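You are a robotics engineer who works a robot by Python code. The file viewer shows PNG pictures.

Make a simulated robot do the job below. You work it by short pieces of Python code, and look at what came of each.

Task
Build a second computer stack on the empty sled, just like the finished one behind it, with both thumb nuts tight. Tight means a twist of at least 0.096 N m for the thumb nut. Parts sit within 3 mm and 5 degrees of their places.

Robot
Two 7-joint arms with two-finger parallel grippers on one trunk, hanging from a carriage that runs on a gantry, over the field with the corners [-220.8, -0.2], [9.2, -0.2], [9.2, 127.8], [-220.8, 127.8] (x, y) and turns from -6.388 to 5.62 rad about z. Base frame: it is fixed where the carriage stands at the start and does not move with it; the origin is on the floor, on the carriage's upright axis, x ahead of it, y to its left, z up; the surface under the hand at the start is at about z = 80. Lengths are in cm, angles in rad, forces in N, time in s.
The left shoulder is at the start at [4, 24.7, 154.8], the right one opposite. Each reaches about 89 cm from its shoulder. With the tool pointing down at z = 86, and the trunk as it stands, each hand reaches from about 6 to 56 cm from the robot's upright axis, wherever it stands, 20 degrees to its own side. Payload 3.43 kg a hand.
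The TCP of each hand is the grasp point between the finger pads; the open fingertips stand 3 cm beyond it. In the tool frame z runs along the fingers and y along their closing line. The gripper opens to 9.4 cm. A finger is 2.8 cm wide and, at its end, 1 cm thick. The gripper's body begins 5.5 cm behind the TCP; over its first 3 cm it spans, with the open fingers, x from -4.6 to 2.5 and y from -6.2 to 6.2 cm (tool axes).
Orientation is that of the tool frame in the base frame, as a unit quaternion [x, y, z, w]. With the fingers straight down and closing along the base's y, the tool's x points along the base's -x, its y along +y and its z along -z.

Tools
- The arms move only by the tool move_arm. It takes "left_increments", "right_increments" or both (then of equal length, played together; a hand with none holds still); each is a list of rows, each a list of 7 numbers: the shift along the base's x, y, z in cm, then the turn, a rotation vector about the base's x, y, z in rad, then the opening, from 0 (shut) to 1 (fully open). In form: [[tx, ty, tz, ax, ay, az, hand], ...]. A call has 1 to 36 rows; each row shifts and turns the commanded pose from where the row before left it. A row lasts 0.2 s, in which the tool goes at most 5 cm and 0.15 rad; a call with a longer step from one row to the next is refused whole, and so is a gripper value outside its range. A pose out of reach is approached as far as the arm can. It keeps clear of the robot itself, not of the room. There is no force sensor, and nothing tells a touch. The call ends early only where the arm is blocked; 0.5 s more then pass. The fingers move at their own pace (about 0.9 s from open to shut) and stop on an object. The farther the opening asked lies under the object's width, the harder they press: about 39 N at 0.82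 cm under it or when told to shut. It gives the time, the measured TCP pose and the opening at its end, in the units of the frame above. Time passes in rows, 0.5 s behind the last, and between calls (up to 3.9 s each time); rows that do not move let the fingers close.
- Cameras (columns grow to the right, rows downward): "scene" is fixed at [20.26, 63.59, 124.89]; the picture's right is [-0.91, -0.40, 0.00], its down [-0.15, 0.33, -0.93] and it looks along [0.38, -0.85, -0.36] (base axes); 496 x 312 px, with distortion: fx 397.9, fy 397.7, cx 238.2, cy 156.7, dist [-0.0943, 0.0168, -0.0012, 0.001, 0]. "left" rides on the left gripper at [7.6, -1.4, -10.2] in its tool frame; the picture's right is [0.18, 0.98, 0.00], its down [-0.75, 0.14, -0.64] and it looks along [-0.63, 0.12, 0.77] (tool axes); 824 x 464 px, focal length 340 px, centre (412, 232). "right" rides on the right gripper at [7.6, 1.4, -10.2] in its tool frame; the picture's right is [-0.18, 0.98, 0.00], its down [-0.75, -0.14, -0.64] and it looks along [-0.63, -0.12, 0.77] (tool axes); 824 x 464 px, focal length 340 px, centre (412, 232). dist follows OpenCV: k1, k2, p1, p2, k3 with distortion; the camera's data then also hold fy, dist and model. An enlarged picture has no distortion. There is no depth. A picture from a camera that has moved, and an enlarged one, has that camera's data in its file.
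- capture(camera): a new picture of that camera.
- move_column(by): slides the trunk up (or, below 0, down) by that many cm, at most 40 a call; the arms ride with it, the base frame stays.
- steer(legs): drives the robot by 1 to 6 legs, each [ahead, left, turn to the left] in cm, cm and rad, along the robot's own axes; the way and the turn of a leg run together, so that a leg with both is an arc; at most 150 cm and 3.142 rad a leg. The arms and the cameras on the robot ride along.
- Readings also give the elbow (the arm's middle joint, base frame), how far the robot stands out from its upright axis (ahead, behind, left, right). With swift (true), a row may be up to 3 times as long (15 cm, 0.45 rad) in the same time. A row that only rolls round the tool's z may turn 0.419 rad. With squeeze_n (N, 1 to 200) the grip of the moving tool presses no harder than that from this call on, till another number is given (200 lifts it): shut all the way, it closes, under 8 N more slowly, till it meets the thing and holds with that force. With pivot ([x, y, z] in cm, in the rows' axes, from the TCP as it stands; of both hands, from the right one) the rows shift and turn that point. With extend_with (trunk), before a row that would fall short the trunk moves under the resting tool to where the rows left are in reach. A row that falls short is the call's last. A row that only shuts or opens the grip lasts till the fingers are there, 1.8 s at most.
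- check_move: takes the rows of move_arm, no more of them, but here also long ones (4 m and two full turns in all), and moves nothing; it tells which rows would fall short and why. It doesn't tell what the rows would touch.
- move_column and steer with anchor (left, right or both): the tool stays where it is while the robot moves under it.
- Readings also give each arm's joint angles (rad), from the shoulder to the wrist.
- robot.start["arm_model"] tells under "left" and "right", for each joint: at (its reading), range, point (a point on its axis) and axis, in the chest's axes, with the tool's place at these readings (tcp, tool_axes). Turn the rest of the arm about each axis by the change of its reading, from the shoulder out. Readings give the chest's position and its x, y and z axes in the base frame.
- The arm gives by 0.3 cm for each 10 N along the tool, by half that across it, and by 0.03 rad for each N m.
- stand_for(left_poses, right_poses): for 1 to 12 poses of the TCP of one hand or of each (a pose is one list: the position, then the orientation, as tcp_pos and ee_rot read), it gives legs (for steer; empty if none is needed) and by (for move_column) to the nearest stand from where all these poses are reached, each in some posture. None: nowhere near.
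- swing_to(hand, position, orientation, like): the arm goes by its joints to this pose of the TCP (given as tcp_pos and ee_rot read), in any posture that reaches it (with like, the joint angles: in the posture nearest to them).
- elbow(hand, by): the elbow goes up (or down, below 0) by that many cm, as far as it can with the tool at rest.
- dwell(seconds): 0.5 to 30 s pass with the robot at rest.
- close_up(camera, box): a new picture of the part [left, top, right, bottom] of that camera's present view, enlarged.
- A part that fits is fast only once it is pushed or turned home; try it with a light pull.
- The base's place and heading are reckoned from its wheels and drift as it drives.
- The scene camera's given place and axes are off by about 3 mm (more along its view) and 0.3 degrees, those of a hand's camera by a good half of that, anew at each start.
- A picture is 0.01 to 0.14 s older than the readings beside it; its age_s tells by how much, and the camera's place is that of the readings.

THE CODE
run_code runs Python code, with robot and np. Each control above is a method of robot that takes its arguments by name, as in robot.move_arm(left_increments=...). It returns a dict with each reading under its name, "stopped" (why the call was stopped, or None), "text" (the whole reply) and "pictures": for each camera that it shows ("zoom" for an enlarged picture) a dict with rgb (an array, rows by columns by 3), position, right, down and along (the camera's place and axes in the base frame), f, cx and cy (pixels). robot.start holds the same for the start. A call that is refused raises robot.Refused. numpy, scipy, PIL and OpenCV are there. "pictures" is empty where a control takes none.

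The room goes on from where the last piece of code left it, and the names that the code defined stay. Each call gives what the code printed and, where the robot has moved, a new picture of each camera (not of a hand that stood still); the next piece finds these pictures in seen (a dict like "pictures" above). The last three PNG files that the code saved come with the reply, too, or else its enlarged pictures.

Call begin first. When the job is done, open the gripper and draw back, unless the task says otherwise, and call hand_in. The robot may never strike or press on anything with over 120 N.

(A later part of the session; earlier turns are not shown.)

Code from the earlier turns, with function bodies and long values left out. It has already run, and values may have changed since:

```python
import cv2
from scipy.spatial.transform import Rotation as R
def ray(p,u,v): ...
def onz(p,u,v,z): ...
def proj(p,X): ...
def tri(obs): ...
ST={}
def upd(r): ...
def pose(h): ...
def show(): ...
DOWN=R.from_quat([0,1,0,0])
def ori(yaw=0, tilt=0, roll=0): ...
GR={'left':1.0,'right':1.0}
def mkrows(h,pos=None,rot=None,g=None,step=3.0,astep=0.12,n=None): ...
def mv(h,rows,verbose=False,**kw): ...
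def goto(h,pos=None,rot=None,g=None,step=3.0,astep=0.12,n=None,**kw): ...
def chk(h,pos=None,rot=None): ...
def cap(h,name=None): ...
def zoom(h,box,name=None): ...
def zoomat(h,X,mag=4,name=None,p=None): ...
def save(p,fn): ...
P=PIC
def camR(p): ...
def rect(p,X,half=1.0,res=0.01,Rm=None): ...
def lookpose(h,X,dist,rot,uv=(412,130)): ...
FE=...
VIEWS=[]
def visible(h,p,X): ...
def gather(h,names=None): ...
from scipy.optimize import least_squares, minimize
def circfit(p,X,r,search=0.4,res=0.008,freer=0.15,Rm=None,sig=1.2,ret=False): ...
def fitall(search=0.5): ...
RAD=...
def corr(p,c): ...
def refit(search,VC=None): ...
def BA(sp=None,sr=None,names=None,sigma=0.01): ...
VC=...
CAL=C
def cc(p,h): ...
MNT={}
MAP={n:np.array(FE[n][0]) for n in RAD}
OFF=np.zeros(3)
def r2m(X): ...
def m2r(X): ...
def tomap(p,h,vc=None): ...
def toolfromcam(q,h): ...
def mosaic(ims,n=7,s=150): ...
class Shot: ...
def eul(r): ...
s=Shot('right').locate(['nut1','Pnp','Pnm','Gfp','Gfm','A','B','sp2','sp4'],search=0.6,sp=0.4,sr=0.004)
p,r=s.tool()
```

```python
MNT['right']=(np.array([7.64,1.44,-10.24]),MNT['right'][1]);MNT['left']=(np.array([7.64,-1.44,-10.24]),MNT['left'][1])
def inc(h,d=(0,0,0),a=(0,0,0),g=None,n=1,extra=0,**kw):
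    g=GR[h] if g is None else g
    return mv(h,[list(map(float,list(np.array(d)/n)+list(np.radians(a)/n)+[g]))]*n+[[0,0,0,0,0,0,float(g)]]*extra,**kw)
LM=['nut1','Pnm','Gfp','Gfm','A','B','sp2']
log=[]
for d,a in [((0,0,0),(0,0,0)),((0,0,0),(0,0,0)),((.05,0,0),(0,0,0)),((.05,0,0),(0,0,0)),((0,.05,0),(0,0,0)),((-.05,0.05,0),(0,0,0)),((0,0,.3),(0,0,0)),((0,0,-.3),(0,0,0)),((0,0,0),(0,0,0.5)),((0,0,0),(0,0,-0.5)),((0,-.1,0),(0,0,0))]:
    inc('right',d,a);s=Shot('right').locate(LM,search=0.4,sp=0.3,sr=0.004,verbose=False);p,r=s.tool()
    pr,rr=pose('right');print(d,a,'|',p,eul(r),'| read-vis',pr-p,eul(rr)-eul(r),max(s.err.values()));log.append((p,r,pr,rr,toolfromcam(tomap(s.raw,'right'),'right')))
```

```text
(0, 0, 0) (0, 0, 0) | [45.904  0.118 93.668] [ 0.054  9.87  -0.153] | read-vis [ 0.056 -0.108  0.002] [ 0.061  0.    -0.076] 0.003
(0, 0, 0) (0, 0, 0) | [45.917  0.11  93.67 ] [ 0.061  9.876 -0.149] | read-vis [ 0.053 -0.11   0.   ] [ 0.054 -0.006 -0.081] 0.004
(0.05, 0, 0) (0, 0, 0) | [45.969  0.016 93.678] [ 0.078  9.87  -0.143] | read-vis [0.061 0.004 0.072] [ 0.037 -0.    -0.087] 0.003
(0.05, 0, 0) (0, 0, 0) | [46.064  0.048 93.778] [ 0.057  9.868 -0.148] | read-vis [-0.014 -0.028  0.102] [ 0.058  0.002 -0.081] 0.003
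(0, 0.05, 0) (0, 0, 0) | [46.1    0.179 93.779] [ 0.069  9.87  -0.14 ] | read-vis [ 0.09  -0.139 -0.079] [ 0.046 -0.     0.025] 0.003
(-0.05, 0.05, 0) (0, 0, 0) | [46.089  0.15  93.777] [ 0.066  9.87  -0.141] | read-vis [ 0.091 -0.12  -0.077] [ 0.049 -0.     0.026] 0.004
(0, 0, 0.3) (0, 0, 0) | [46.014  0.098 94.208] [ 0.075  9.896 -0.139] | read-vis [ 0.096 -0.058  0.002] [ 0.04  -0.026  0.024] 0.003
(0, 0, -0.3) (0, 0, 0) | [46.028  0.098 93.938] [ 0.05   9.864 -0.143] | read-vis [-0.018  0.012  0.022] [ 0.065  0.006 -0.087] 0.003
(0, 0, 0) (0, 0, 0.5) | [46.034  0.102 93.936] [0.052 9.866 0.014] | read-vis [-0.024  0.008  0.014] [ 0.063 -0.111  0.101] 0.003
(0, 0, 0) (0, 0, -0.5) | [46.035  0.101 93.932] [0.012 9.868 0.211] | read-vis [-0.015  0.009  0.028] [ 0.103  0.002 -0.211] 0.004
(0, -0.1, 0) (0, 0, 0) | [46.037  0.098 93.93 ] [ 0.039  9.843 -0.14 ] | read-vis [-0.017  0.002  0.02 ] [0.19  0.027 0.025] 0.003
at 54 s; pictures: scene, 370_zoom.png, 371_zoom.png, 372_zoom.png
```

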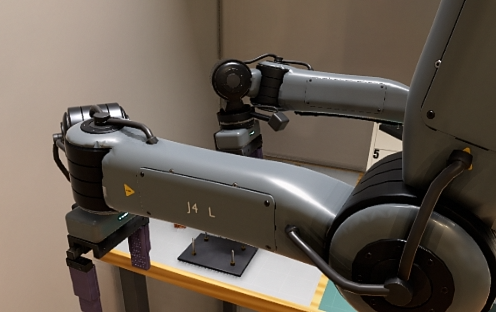

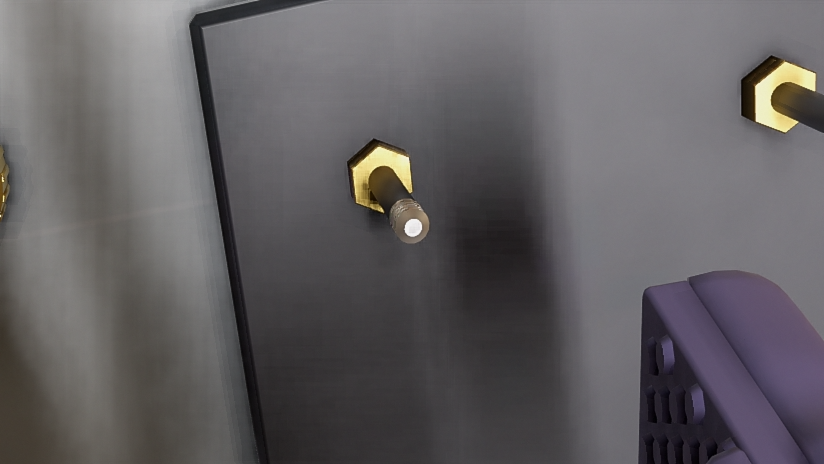

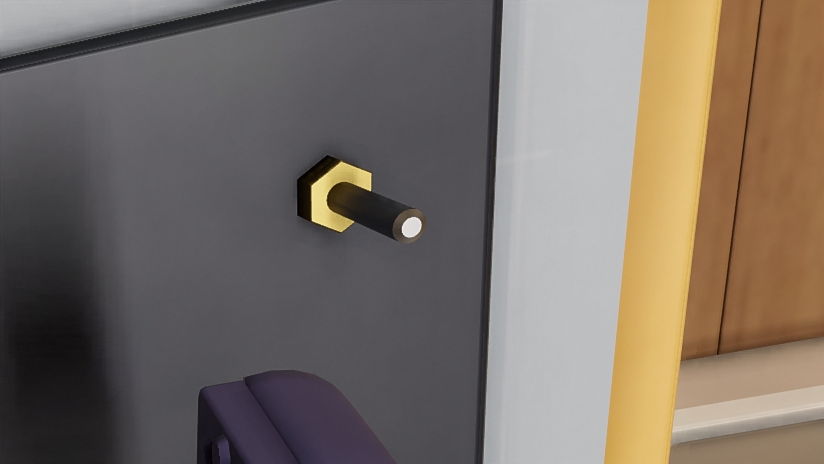

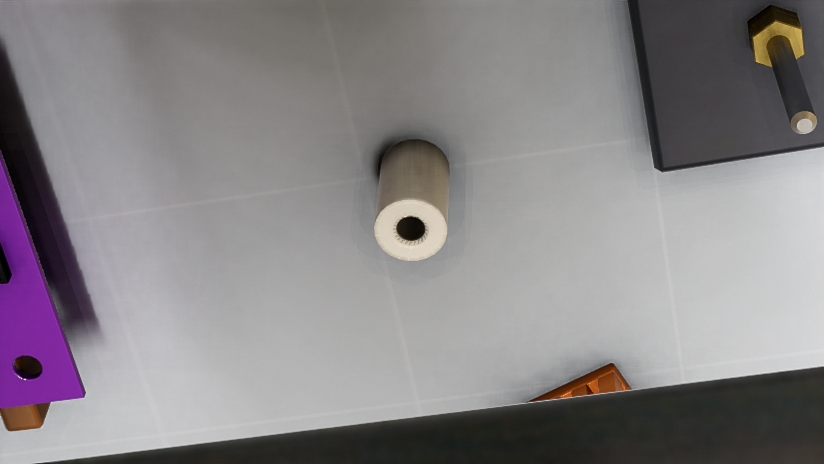

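```python
def dwell(t=0.5): return upd(robot.dwell(seconds=t))
last=None
for d,a in [((0,0,0),(0,0,0)),((0,0,0),(0,0,0)),((.05,0,0),(0,0,0)),((.05,0,0),(0,0,0)),((0,.05,0),(0,0,0)),((0,0.05,0),(0,0,0)),((0,-.1,0),(0,0,0)),((-.1,0,0),(0,0,0)),((0,0,1),(0,0,0)),((0,0,-1),(0,0,0)),((0,0,1),(0,0,0)),((0,0,-1),(0,0,0)),((0,0,0),(0,0,0.5)),((0,0,0),(0,0,-0.5))]:
    inc('right',d,a,extra=3);dwell(1.0);s=Shot('right').locate(LM,search=0.4,sp=0.3,sr=0.004,verbose=False);p,r=s.tool()
    pr,rr=pose('right');print(d,a,'|',p,eul(r),'| read-vis',pr-p,eul(rr)-eul(r),ST['clock'],ST['chest position']);log.append((p,r,pr,rr,toolfromcam(tomap(s.raw,'right'),'right')))
save(mosaic(s.vis),'m.png')
```

```text
(0, 0, 0) (0, 0, 0) | [46.032  0.102 93.929] [ 0.044  9.844 -0.111] | read-vis [-0.022  0.008  0.021] [ 0.185  0.026 -0.004] 55.5 [8.22, 16.88, 144.71]
(0, 0, 0) (0, 0, 0) | [46.032  0.102 93.929] [ 0.046  9.852 -0.113] | read-vis [-0.022  0.008  0.021] [ 0.183  0.018 -0.002] 57.4 [8.22, 16.88, 144.71]
(0.05, 0, 0) (0, 0, 0) | [46.032  0.102 93.929] [ 0.044  9.853 -0.114] | read-vis [-0.022  0.008  0.021] [ 0.185  0.017 -0.001] 59.3 [8.22, 16.88, 144.71]
(0.05, 0, 0) (0, 0, 0) | [46.078  0.012 93.927] [ 0.034  9.878 -0.115] | read-vis [-0.008 -0.132 -0.007] [ 0.196 -0.008  0.   ] 61.2 [8.22, 16.88, 144.71]
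(0, 0.05, 0) (0, 0, 0) | [46.098  0.098 93.92 ] [ 0.038  9.873 -0.115] | read-vis [ 0.002  0.012 -0.03 ] [ 0.192 -0.003 -0.   ] 63.1 [8.22, 16.88, 144.71]
(0, 0.05, 0) (0, 0, 0) | [46.098  0.096 93.925] [ 0.051  9.87  -0.111] | read-vis [ 0.002  0.014 -0.025] [ 0.178  0.    -0.004] 65.0 [8.22, 16.88, 144.71]
(0, -0.1, 0) (0, 0, 0) | [46.097  0.096 93.923] [ 0.048  9.866 -0.11 ] | read-vis [ 0.003  0.014 -0.023] [ 0.182  0.004 -0.004] 66.9 [8.22, 16.88, 144.71]
(-0.1, 0, 0) (0, 0, 0) | [45.929  0.121 93.932] [ 0.046  9.867 -0.11 ] | read-vis [-0.049 -0.051  0.028] [ 0.183  0.002 -0.005] 68.8 [8.22, 16.88, 144.71]
(0, 0, 1) (0, 0, 0) | [46.054 -0.012 94.966] [ 0.033  9.884 -0.109] | read-vis [ 0.016 -0.068 -0.146] [ 0.197 -0.014 -0.006] 70.7 [8.22, 16.88, 144.73]
(0, 0, -1) (0, 0, 0) | [45.989  0.064 94.03 ] [ 0.038  9.872 -0.113] | read-vis [ 0.051 -0.144  0.09 ] [ 0.191 -0.002 -0.001] 72.6 [8.22, 16.88, 144.73]
(0, 0, 1) (0, 0, 0) | [45.931  0.124 94.909] [ 0.046  9.873 -0.109] | read-vis [ 0.019 -0.064 -0.009] [ 0.184 -0.003 -0.006] 74.5 [8.22, 16.88, 144.73]
(0, 0, -1) (0, 0, 0) | [45.892  0.171 93.874] [ 0.05   9.865 -0.111] | read-vis [-0.092 -0.031  0.236] [ 0.179  0.005 -0.003] 76.4 [8.22, 16.88, 144.73]
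(0, 0, 0) (0, 0, 0.5) | [45.892  0.174 93.87 ] [0.007 9.867 0.388] | read-vis [-0.092 -0.034  0.23 ] [-0.007  0.003 -0.044] 78.3 [8.22, 16.88, 144.73]
(0, 0, 0) (0, 0, -0.5) | [45.892  0.174 93.868] [ 0.052  9.86  -0.112] | read-vis [-0.092 -0.034  0.232] [ 0.062 -0.105 -0.003] 80.2 [8.22, 16.88, 144.73]
at 80 s; pictures: scene, m.png
```

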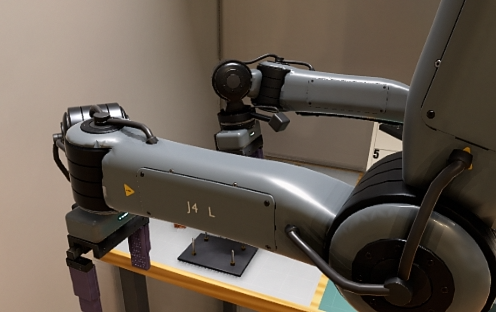

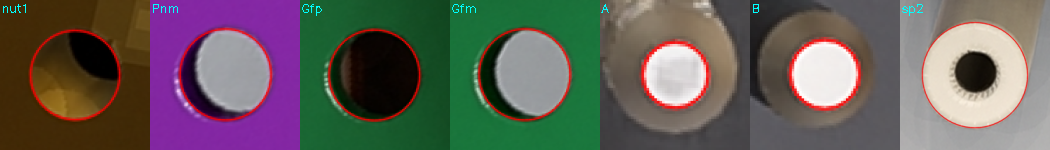

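```python
def col(by): return upd(robot.move_column(by=float(by)))
def rep(tag):
    s=Shot('right').locate(LM,search=0.4,sp=0.3,sr=0.004,verbose=False);p,r=s.tool()
    pr,rr=pose('right');print(tag,'|',p,eul(r),'| read-vis',pr-p,eul(rr)-eul(r),ST['clock'],ST['chest position']);log.append((p,r,pr,rr,toolfromcam(tomap(s.raw,'right'),'right')));return s
for by in(1,-1,0.3,-0.3,-0.1,2,-2):
    try:
        col(by);dwell(0.5);s=rep(by)
    except robot.Refused as e: print(e)
inc('right',(0,0,1),n=10,extra=2);dwell(.5);rep('up10')
inc('right',(0,0,-1),n=20,extra=2);dwell(.5);rep('dn20')
inc('right',(0,0,1),n=25,extra=2);dwell(.5);s=rep('up25')
save(mosaic(s.vis),'m.png')
```

```text
1 | [45.906  0.154 94.889] [ 0.048  9.864 -0.12 ] | read-vis [ 0.124 -0.094  0.031] [ 0.067 -0.109  0.005] 81.5 [8.12, 16.76, 145.64]
-1 | [45.912  0.165 93.948] [ 0.054  9.866 -0.11 ] | read-vis [ 0.008 -0.025  0.002] [ 0.06  -0.11  -0.005] 82.8 [8.18, 16.77, 144.94]
0.3 | [45.911  0.148 94.214] [ 0.044  9.876 -0.115] | read-vis [ 0.009 -0.068  0.136] [ 0.071 -0.121 -0.   ] 84.0 [8.19, 16.77, 144.94]
-0.3 | [45.911  0.143 93.915] [ 0.046  9.844 -0.116] | read-vis [ 0.069 -0.133  0.115] [ 0.068 -0.088  0.001] 85.1 [8.19, 16.77, 144.94]
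-0.1 | [45.911  0.14  93.812] [ 0.048  9.861 -0.112] | read-vis [-0.021 -0.15   0.008] [ 0.067 -0.105 -0.003] 86.1 [8.19, 16.77, 144.94]
2 | [45.934  0.142 95.818] [ 0.045  9.864 -0.115] | read-vis [-0.014 -0.042  0.002] [ 0.07  -0.108  0.001] 87.6 [8.22, 16.64, 146.6]
-2 | [45.902  0.139 93.803] [ 0.036  9.862 -0.11 ] | read-vis [ 0.058 -0.059  0.017] [ 0.079 -0.106 -0.005] 89.1 [8.24, 16.87, 144.71]
up10 | [45.931  0.21  94.742] [ 0.043  9.863 -0.111] | read-vis [ 0.099 -0.03   0.108] [ 0.072 -0.107 -0.003] 92.0 [8.24, 16.87, 144.71]
dn20 | [45.954  0.142 93.76 ] [ 0.051  9.856 -0.113] | read-vis [ 0.026 -0.102  0.04 ] [ 0.064 -0.1   -0.001] 97.0 [8.24, 16.87, 144.71]
up25 | [45.908  0.079 94.747] [ 0.059  9.862 -0.109] | read-vis [ 0.052 -0.029  0.063] [ 0.055 -0.106 -0.006] 103.0 [8.24, 16.87, 144.71]
at 103 s; pictures: scene, right, m.png
```

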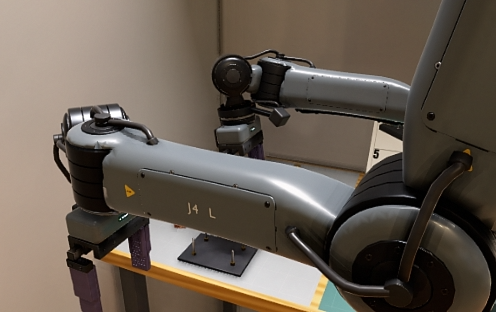

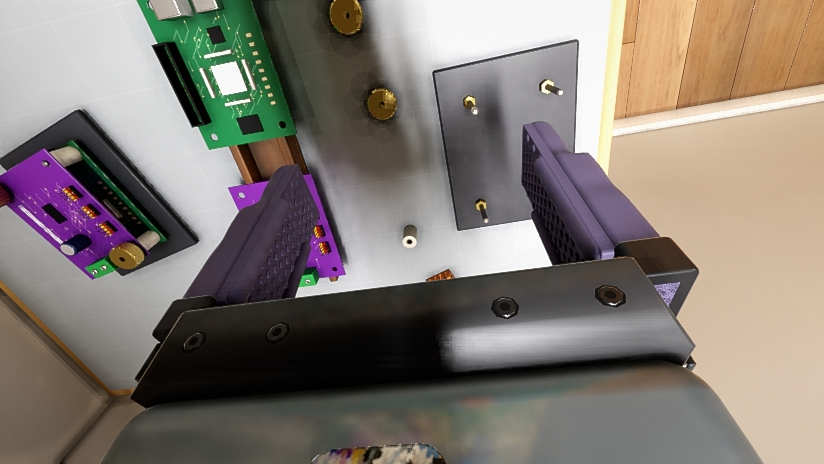

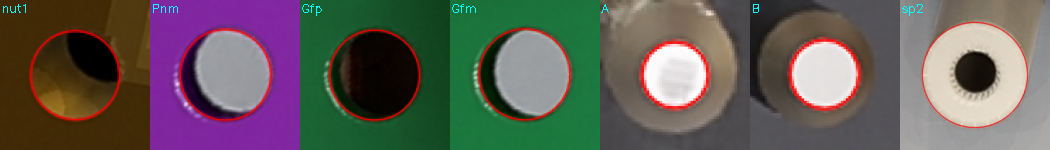

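```python
d=np.array([l[2]-l[0] for l in log]);print(d.mean(0),d.std(0));d2=np.array([l[4][0]-l[0] for l in log]);print(d2.mean(0),d2.std(0))
OFF[:2]=-d2.mean(0)[:2]
def go(h,pos=None,rot=None,**kw):
    # pos in map frame
    return goto(h,None if pos is None else m2r(pos),rot,**kw)
go('right',[45,-20,96],ori(0,-10));dwell()
s1=Shot('right').locate(['Pnm','Pnp','Gfp','Gfm','sp4','nut1','sp2'],search=0.3);show()
z1=s1.zoom([48,-27,83.5],2.5);save(z1,'a.png')
go('right',[47,-17,92],ori(-50,0));dwell()
s2=Shot('right').locate(['Pnm','Pnp','Gfp','Gfm','sp4','nut1','sp2','sp3'],search=0.3);show()
z2=s2.zoom([48,-27,82.5],2.5);save(z2,'b.png')
```

```text
[ 0.013 -0.05   0.036] [0.054 0.053 0.081]
[-0.005 -0.017  0.033] [0.06  0.053 0.052]
right hand out of reach, approached as far as the arm can: row 1 (row 1: the arm would meet the robot's body; short by 2.3 cm and 0.0 rad)
right vc [-0.052  0.042  0.013 -0.038 -0.106 -0.127] {'Pnm': 0.005, 'Pnp': 0.002, 'Gfp': 0.003, 'Gfm': 0.006, 'sp4': 0.023, 'nut1': 0.003, 'sp2': 0.002}
left [52.2  30.38 92.04] z [-0.002  0.002 -1.   ] y [0.002 1.    0.002] w 9.38 elb [18.4, 39.0, 111.35] q [0.084, -0.059, -0.119, 1.555, -0.592, -1.663, 0.714]
right [45.8  -0.62 94.88] z [-0.169  0.002 -0.986] y [0.002 1.    0.002] w 9.4 elb [13.72, -1.73, 111.21] q [-0.04, -0.192, 0.073, 1.758, -0.588, -1.934, 0.508]
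t 104.0 chest [8.24, 16.87, 144.71] base [8.47, 16.71, -0.005]
right vc [-0.031 -0.06  -0.067  0.141 -0.074  0.05 ] {'Pnm': 0.022, 'Gfm': 0.007, 'sp4': 0.002, 'sp3': 0.002}
left [52.2  30.38 92.04] z [-0.002  0.002 -1.   ] y [0.002 1.    0.002] w 9.38 elb [18.4, 39.0, 111.35] q [0.084, -0.059, -0.119, 1.555, -0.592, -1.663, 0.714]
right [ 47.26 -16.86  92.05] z [-0.004 -0.    -1.   ] y [ 0.765  0.643 -0.004] w 9.4 elb [12.65, -6.93, 110.88] q [-0.072, -0.056, 0.335, 1.752, -0.293, -1.674, 0.822]
t 106.6 chest [8.24, 16.87, 144.71] base [8.47, 16.71, -0.005]
at 107 s; pictures: scene, right, a.png, b.png
```

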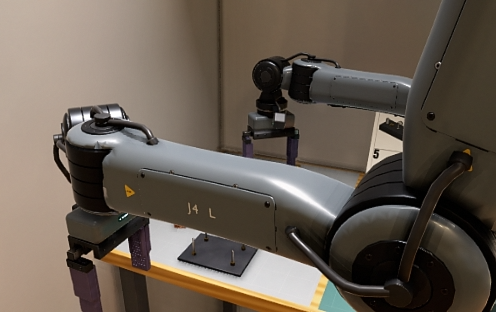

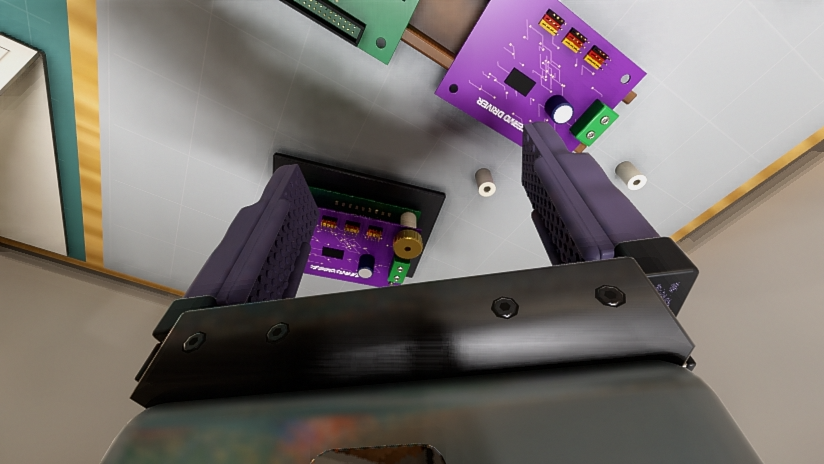

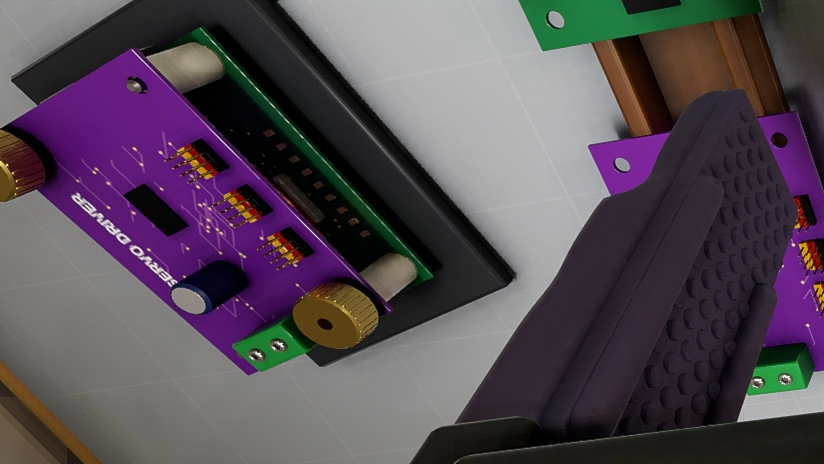

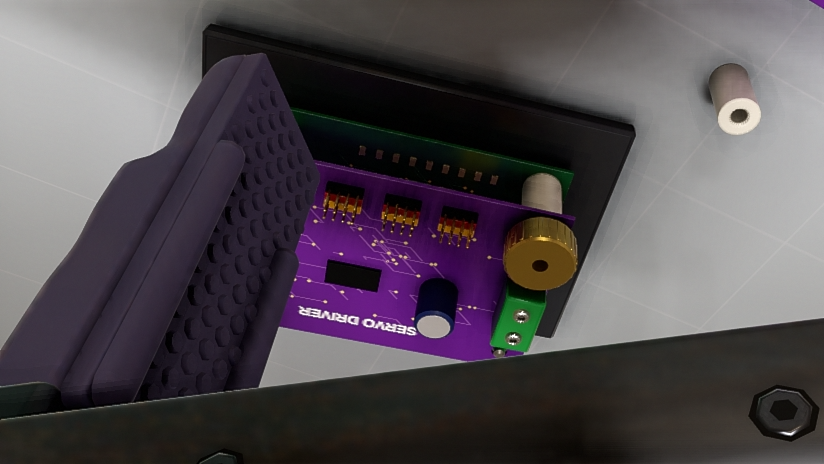

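```python
Z1=s1.cam(z1);Z2=s2.cam(z2);R1z=cc(P['r1z'],'right');R1a=cc(P['r1a'],'right')
print('nut far',tri([(Z1,325,325),(Z2,540,266),(R1z,516,345)]))
print('plain stud',tri([(Z1,136,85),(R1a,559,177)]))
print('purple corner',tri([(Z1,135,48),(R1a,591,95)]))
print('green corner',tri([(Z1,200,27),(R1a,584,33)]))
print('green corner far',tri([(Z1,434,277),(Z2,574,170)]))
print('sled corner',tri([(Z1,515,276),(Z2,634,134),(R1z,573,293)]))
print('cap top',tri([(Z1,194,299),(Z2,434,325),(R1z,402,325)]))
# ortho views of the green board, heat sink
V=VIEWS[7];q=corr(V['p'],CAL['right']+VC[7])
Rz=cc(P['r2z'],'right')
im=rect(Rz,[39.85,-11.72,82.19],5.5,0.0125);save(im,'a.png');print(im.shape)
im=rect(corr(VIEWS[13]['z']['sp2'],CAL['left']+VC[13]),[55,-2.23,80.1],2.0,0.005);cv2.circle(im,(400,400),120,(255,0,0),1);save(im,'b.png')
```

```text
nut far (array([ 50.984, -24.163,  85.105]), array([0.038, 0.028, 0.05 ]))
plain stud (array([ 43.243, -26.082,  83.834]), array([0.056, 0.056]))
purple corner (array([ 42.304, -25.515,  83.679]), array([0.047, 0.047]))
green corner (array([ 42.276, -25.511,  81.593]), array([0.04, 0.04]))
green corner far (array([ 51.426, -22.998,  81.743]), array([0.028, 0.028]))
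sled corner (array([ 52.751, -21.537,  80.467]), array([0.286, 0.148, 0.196]))
cap top (array([ 49.407, -27.659,  85.169]), array([0.067, 0.047, 0.054]))
(881, 881, 3)
at 107 s; pictures: a.png, b.png
```

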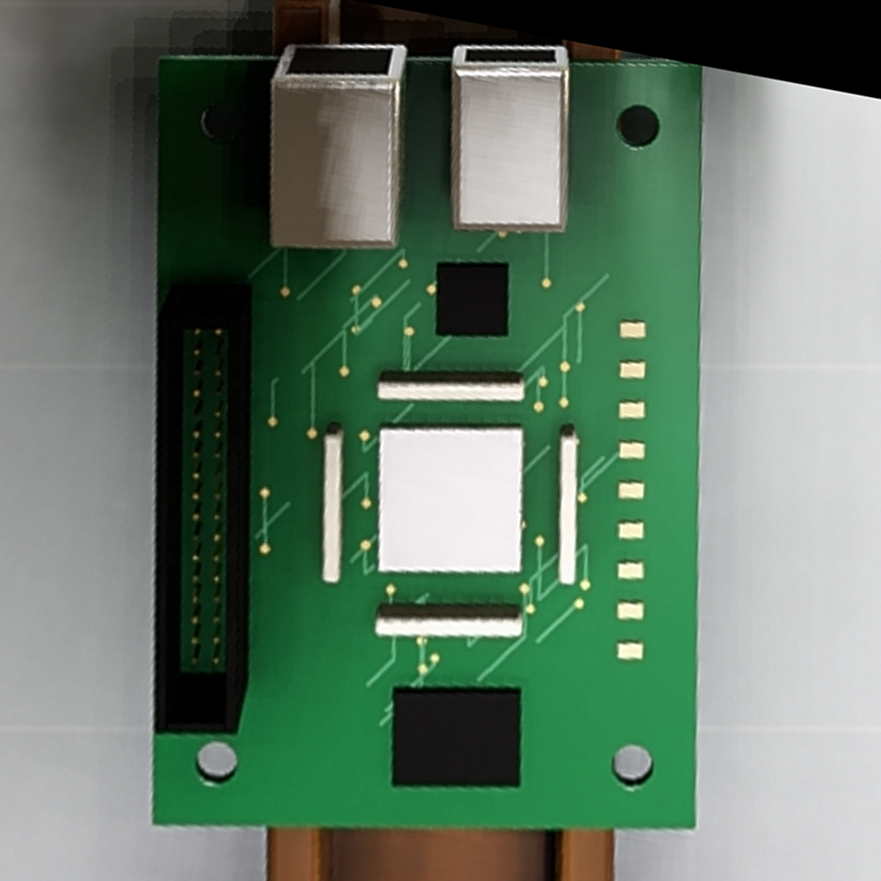

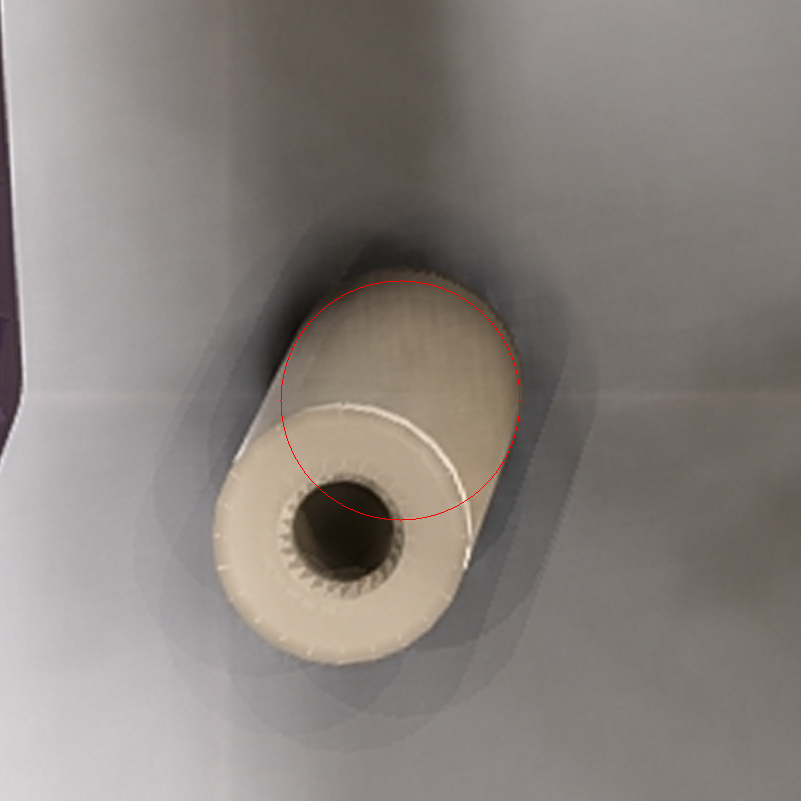

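```python
for pos,rot in [([50,24,90],ori(-90,60)),([48,24,90],ori(-70,60)),([46,24,90],ori(-60,55)),([52,24,90],ori(-90,65))]:
    chk('left',pos,rot)
```

```text
every row is in reach
every row is in reach
every row is in reach
every row is in reach
at 107 s; pictures: scene
```

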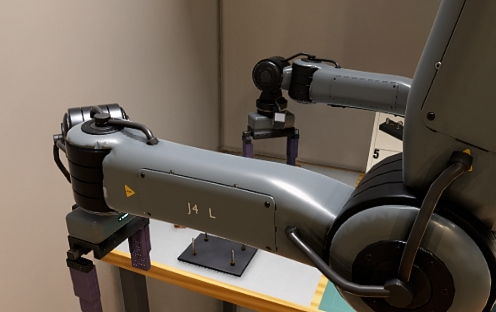

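```python
go('left',[49,26,92],ori(-90,55));show()
chk('right',[41,-11.7,90],ori(0,0));chk('right',[40,-11.7,85],ori(0,0))
```

```text
left [49.09 26.11 91.84] z [ 0.003 -0.82  -0.572] y [1.    0.001 0.003] w 9.38 elb [21.2, 49.06, 112.57] q [0.178, 0.243, -0.112, 1.241, -1.443, -0.339, -0.168]
right [ 47.15 -16.97  92.13] z [-0.004 -0.    -1.   ] y [ 0.765  0.643 -0.004] w 9.4 elb [12.76, -6.85, 110.37] q [-0.072, -0.056, 0.337, 1.754, -0.293, -1.677, 0.82]
t 110.0 chest [8.14, 16.77, 144.68] base [8.46, 16.71, -0.005]
every row is in reach
every row is in reach
at 110 s; pictures: scene, left
```

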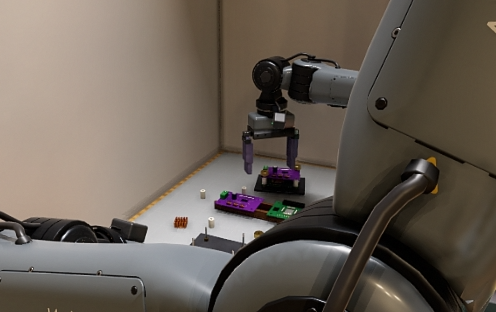

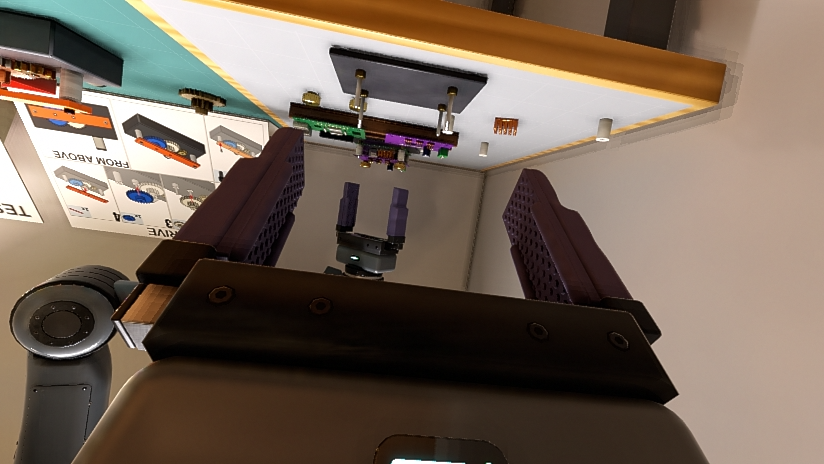

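```python
def upright(q,X,half_w=4.0,W=900,H=600):
    # virtual level camera at q's position looking at X
    a=np.array(X,float)-q['position'];dist=np.linalg.norm(a);a/=dist
    rt=np.cross(a,[0,0,1.]);rt/=np.linalg.norm(rt);dn=np.cross(a,rt);f=W/2/(half_w/dist)
    uu,vv=np.meshgrid((np.arange(W)+.5-W/2)/f,(np.arange(H)+.5-H/2)/f)
    D=a+uu[...,None]*rt+vv[...,None]*dn
    uv=proj(q,q['position']+D.reshape(-1,3)*10).astype(np.float32).reshape(H,W,2)
    im=cv2.remap(q['rgb'],uv[...,0]-.5,uv[...,1]-.5,cv2.INTER_CUBIC)
    return dict(rgb=im,position=q['position'],right=rt,down=dn,along=a,f=f,cx=W/2,cy=H/2)
def mark(q,Xs,c=(255,0,0),r=3,im=None):
    im=q['rgb'].copy() if im is None else im
    for u,v in proj(q,np.array(Xs,float)): cv2.circle(im,(int((u-.5)*16),int((v-.5)*16)),r*16,c,1,cv2.LINE_AA,4)
    return im
def side(s,X,hw=4.0,W=900,H=600):
    q=s.cam();d=(np.array(X)-q['position'])@q['along'];mag=np.clip(412/(340*hw/d)/1.25,1,6)
    z=s.zoom(X,mag,reuse=False);return upright(s.cam(z),X,hw,W,H)
go('right',[48.9,6.5,89.5],ori(0,0));inc('right',g=0.13,extra=2);dwell();show()
sl=Shot('left');sr=Shot('right')
U=side(sl,[48.9,6.5,84.5],7);save(mark(U,[MAP[n] for n in 'ABCD']),'a.png')
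sr.locate(['A','B','nut1'],0.3);T=sr.tool();print(T[0],eul(T[1]))
zr=zoom('right',[310,90,516,290]);save(zr,'b.png')
```

```text
left [49.13 26.13 91.85] z [ 0.003 -0.818 -0.575] y [1.    0.003 0.002] w 9.38 elb [21.2, 49.06, 112.57] q [0.178, 0.241, -0.11, 1.241, -1.443, -0.34, -0.166]
right [49.05  6.69 89.48] z [ 0.     0.002 -1.   ] y [0.002 1.    0.002] w 1.23 elb [15.66, -6.68, 110.74] q [0.023, -0.016, -0.281, 1.564, -0.445, -1.592, 0.726]
t 115.1 chest [8.16, 16.78, 144.68] base [8.47, 16.71, -0.005]
right vc [-0.003 -0.083 -0.041  0.08   0.027 -0.155] {'A': 0.046, 'B': 0.002, 'nut1': 0.003}
[49.013  6.632 89.337] [-0.144  0.112 -0.098]
at 115 s; pictures: scene, right, a.png, b.png
```

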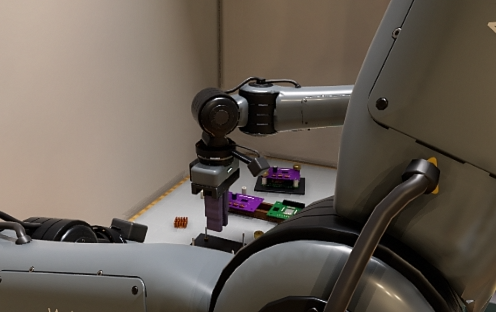

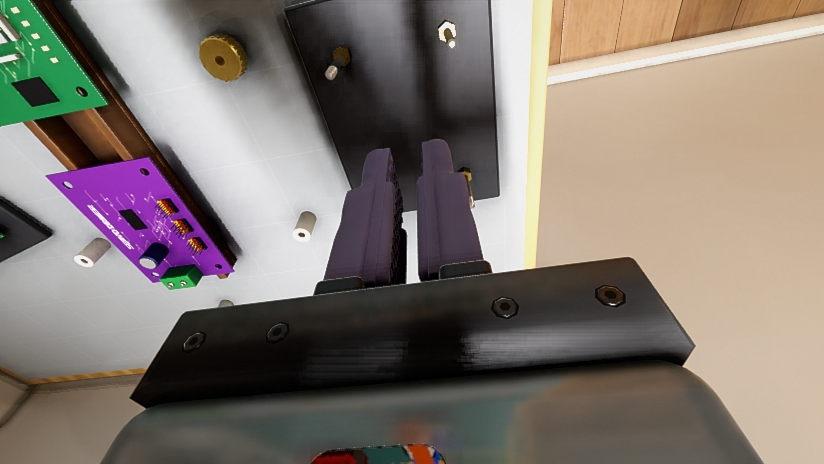

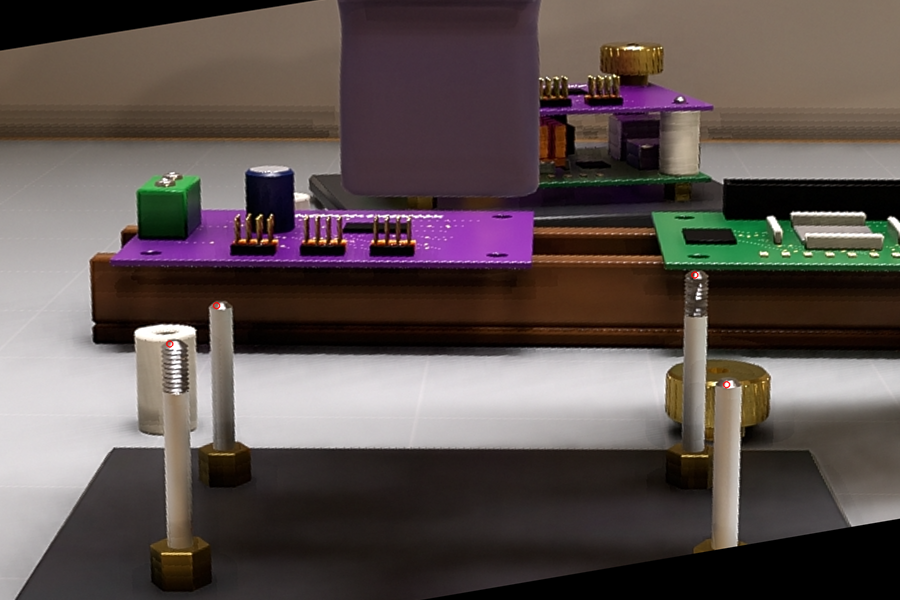

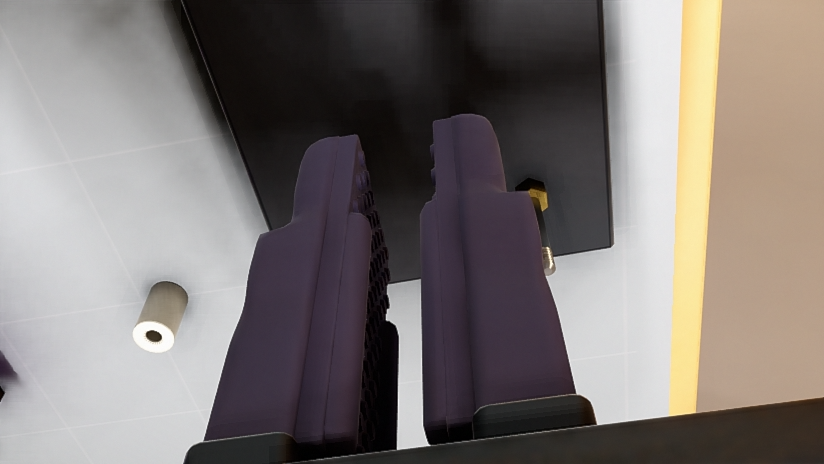

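```python
def onplane(p,u,v,n,X0):
    o,d=ray(p,u,v);n=np.array(n,float);return o+d*((np.array(X0)-o)@n)/(d@n)
def ony(p,u,v,y): return onplane(p,u,v,[0,1,0],[0,y,0])
print('tips',[ony(U,u,v,MAP[n][1])-MAP[n] for n,u,v in[('C',222,303),('D',176,342),('A',697,272),('B',730,382)]])
print('finger',ony(U,342,196,7.9),ony(U,539,196,7.9),'TCP',T[0])
print('hex top D',ony(U,180,546,9.215),'hex bottom front',ony(U,180,590,9.6),'hexC',ony(U,224,449,4.0),ony(U,224,487,4.4))
print('thread start',ony(U,177,393,9.4))
print('nut',ony(U,666,372,-2.16),ony(U,771,372,-2.16),ony(U,718,422,-1.16))
print('rack bottom',ony(U,400,350,-9.6))
Zr=sr.cam(zr)
def intool(T,X): return T[1].inv().apply(np.array(X)-T[0])
for u,v in[(358,135),(433,120),(370,215),(423,205)]:
    print(intool(T,onplane(Zr,u,v,T[1].apply([1,0,0]),T[0]+T[1].apply([1.4,0,0]))))
```

```text
tips [array([-0.093, -0.   ,  0.047]), array([-0.09, -0.  ,  0.03]), array([-0.033,  0.   ,  0.053]), array([-0.046,  0.   ,  0.041])]
finger [50.441  7.9   86.356] [47.535  7.9   86.374] TCP [49.013  6.632 89.337]
hex top D [52.764  9.215 81.35 ] hex bottom front [52.716  9.6   80.808] hexC [52.859  4.    81.333] [52.814  4.4   80.78 ]
thread start [52.715  9.4   83.719]
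nut [44.972 -2.16  81.232] [42.909 -2.16  81.252] [44.012 -1.16  80.494]
rack bottom [50.701 -9.6   79.857]
[ 1.4   -0.678  2.82 ]
[1.4   0.682 2.901]
[ 1.4   -0.343  0.037]
[1.4  0.47 0.08]
at 115 s; pictures: none, as the robot has not moved
```

```python
def settle(h): dwell(0.6)
def servo(h,pos,rot,LM,tol=0.07,ztol=0.3,atol=0.15,n=5,search=0.3):
    for i in range(n):
        s=Shot(h).locate(LM,search,verbose=False);p,r=s.tool();e=np.array(pos)-p;a=(rot*r.inv()).as_rotvec(degrees=True)
        print('servo',i,'err',e,a,s.err)
        if (np.linalg.norm(e[:2])<tol and abs(e[2])<ztol and np.linalg.norm(a)<atol*2) or i==n-1: return s,e
        inc(h,e,a,extra=2);settle(h)
Gc=(MAP['Gnp']+MAP['Gfm'])/2;Gyaw=-0.38
MAP['Gnm']=2*Gc-MAP['Gfp'];RAD['Gnm']=0.255;print(Gc,MAP['Gnm'])
inc('right',(0,0,1.5),g=0.92,extra=2)
go('right',[Gc[0],Gc[1],89.5],ori(Gyaw));settle('right');show()
s,e=servo('right',[Gc[0],Gc[1],88.0],ori(Gyaw),['Gnp','Gnm','Gfp','Gfm','nut2','Pnp','Pnm'])
save(mosaic(s.vis),'m.png')
```

```text
[ 39.857 -11.729  82.191] [ 35.835 -14.301  82.216]
left [49.05 26.18 91.95] z [ 0.003 -0.818 -0.575] y [1.    0.003 0.002] w 9.38 elb [21.2, 49.06, 112.57] q [0.178, 0.241, -0.11, 1.241, -1.443, -0.34, -0.166]
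right [ 39.77 -11.67  89.55] z [-0.    -0.002 -1.   ] y [ 0.002  1.    -0.002] w 8.64 elb [5.49, -5.5, 111.35] q [-0.278, -0.099, 0.312, 1.874, -0.712, -1.583, 0.384]
t 119.5 chest [8.15, 16.78, 144.73] base [8.47, 16.71, -0.005]
servo 0 err [ 0.039 -0.121 -1.539] [ 0.132 -0.114 -0.298] {'Gnp': 0.031, 'Gnm': 0.002, 'Gfp': 0.009, 'Gfm': 0.003, 'nut2': 0.008, 'Pnp': 0.007, 'Pnm': 0.001}
servo 1 err [0.027 0.041 0.083] [ 0.104 -0.031  0.19 ] {'Gnp': 0.012, 'Gnm': 0.005, 'Gfp': 0.008, 'Gfm': 0.001, 'nut2': 0.006, 'Pnp': 0.005, 'Pnm': 0.001}
at 121 s; pictures: scene, right, m.png
```

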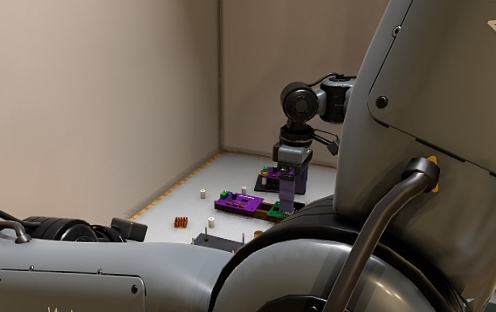

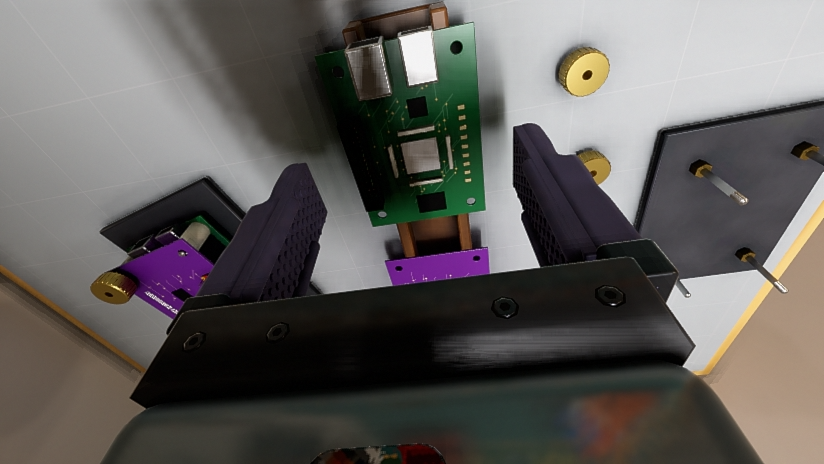

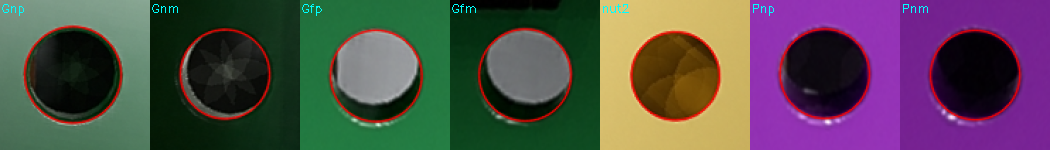

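```python
p,r=s.tool();col(84.65-p[2]);dwell()
s=Shot('right').locate(['Gnp','Gnm','Gfp','Gfm','nut2']);p,r=s.tool();print(p,eul(r))
sl=Shot('left');U=side(sl,[39.9,-10,82.5],6);save(U,'a.png');show()
```

```text
right vc [-0.067 -0.052  0.045  0.13  -0.108 -0.175] {'Gnp': 0.005, 'Gnm': 0.007, 'Gfp': 0.004, 'Gfm': 0.002, 'nut2': 0.005}
[ 39.846 -11.772  84.646] [-0.196  0.164 -0.605]
left [49.04 26.21 88.62] z [ 0.003 -0.818 -0.575] y [1.    0.003 0.002] w 9.38 elb [21.28, 49.06, 109.38] q [0.178, 0.243, -0.113, 1.241, -1.44, -0.337, -0.166]
right [ 39.98 -11.78  84.77] z [-0.    -0.002 -1.   ] y [ 0.01   1.    -0.002] w 8.64 elb [5.54, -6.79, 108.15] q [-0.279, -0.052, 0.279, 1.822, -0.702, -1.531, 0.426]
t 122.3 chest [8.22, 16.75, 141.31] base [8.47, 16.71, -0.005]
at 122 s; pictures: scene, right, left, a.png
```

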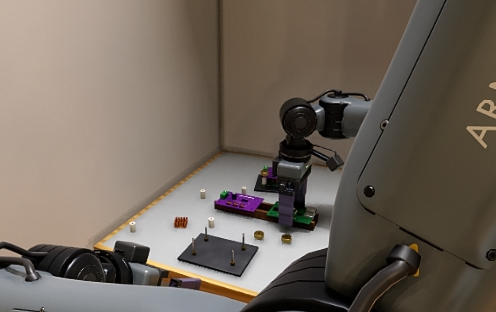

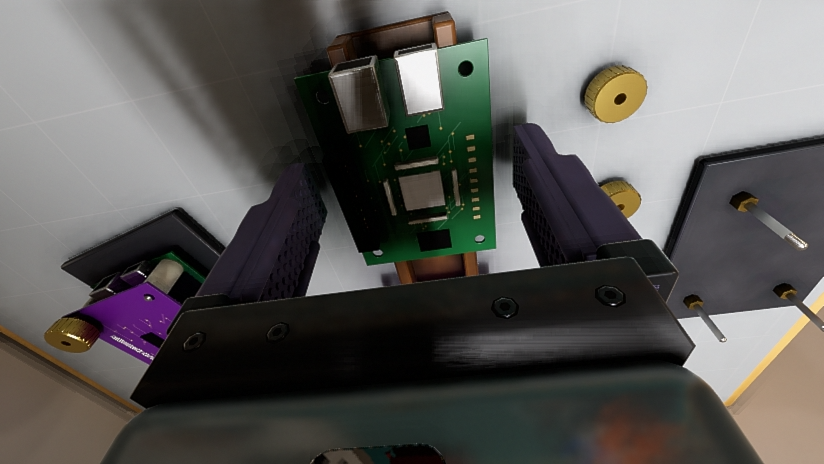

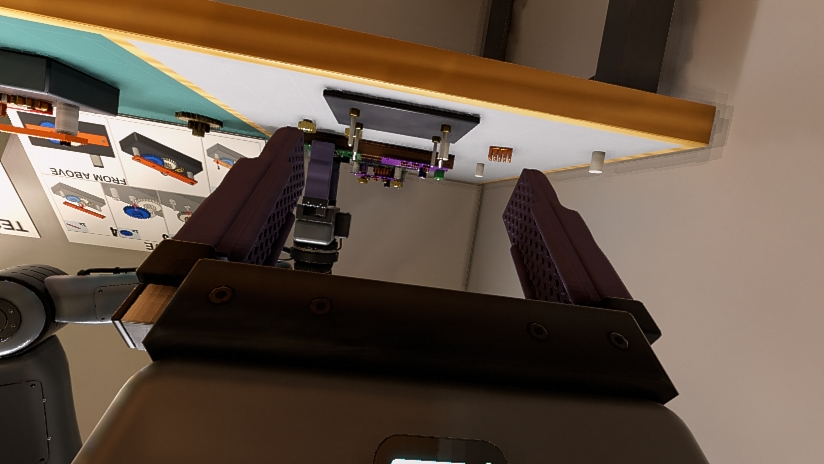

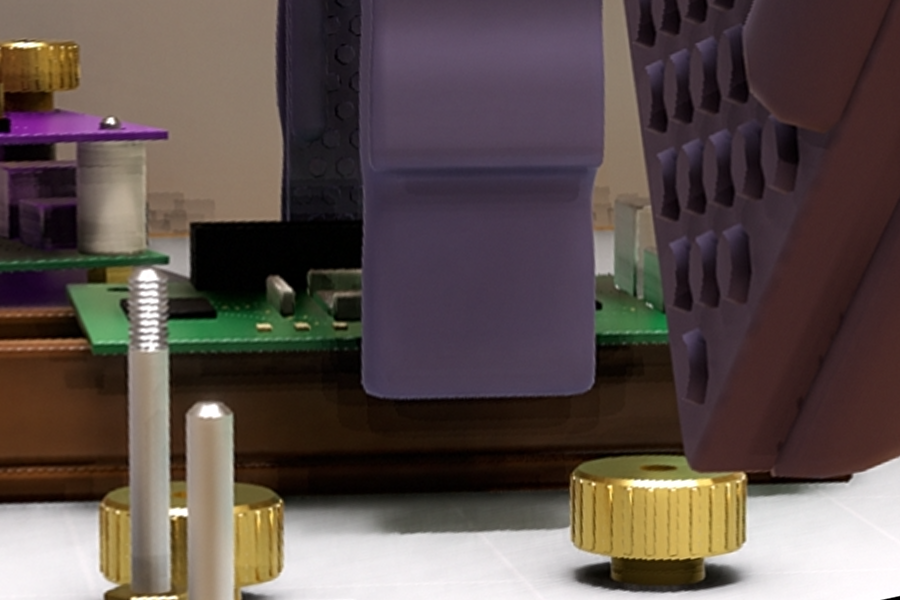

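```python
def grip(h,g,sq=None):
    kw={} if sq is None else dict(squeeze_n=sq)
    r=mv(h,[[0,0,0,0,0,0,float(g)]],**kw);dwell(0.8);print('width',ST[h+'_width']);return r
grip('right',0.76,15);grip('right',0.0,15)
s=Shot('right').locate(['Gnp','Gnm','Gfp','Gfm','nut2']);print(s.tool()[0])
col(3.3);dwell()
s=Shot('right').locate(['nut2','Pnp','Pnm','A','B']);T=s.tool();print(T[0],eul(T[1]))
show()
```

```text
width 7.13
width 6.73
right vc [-0.004 -0.056  0.04   0.125 -0.025 -0.171] {'Gnp': 0.007, 'Gnm': 0.008, 'Gfp': 0.002, 'Gfm': 0.002, 'nut2': 0.076}
[ 39.855 -11.709  84.647]
right vc [-0.067 -0.02  -0.014 -0.058  0.138 -0.15 ] {'nut2': 0.008, 'Pnp': 0.005, 'Pnm': 0.004, 'A': 0.003}
[ 39.822 -11.762  87.935] [-0.174  0.056 -0.579]
left [49.13 26.15 92.02] z [ 0.003 -0.818 -0.575] y [1.    0.003 0.002] w 9.38 elb [21.05, 49.28, 112.27] q [0.178, 0.244, -0.113, 1.25, -1.443, -0.337, -0.155]
right [ 39.86 -11.73  88.08] z [-0.    -0.002 -1.   ] y [ 0.01   1.    -0.002] w 6.73 elb [5.84, -6.76, 110.91] q [-0.278, -0.059, 0.288, 1.827, -0.724, -1.538, 0.436]
t 127.4 chest [8.22, 16.87, 144.46] base [8.47, 16.71, -0.005]
at 127 s; pictures: scene, right, left, 702_zoom.png, 703_zoom.png, 704_zoom.png
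```

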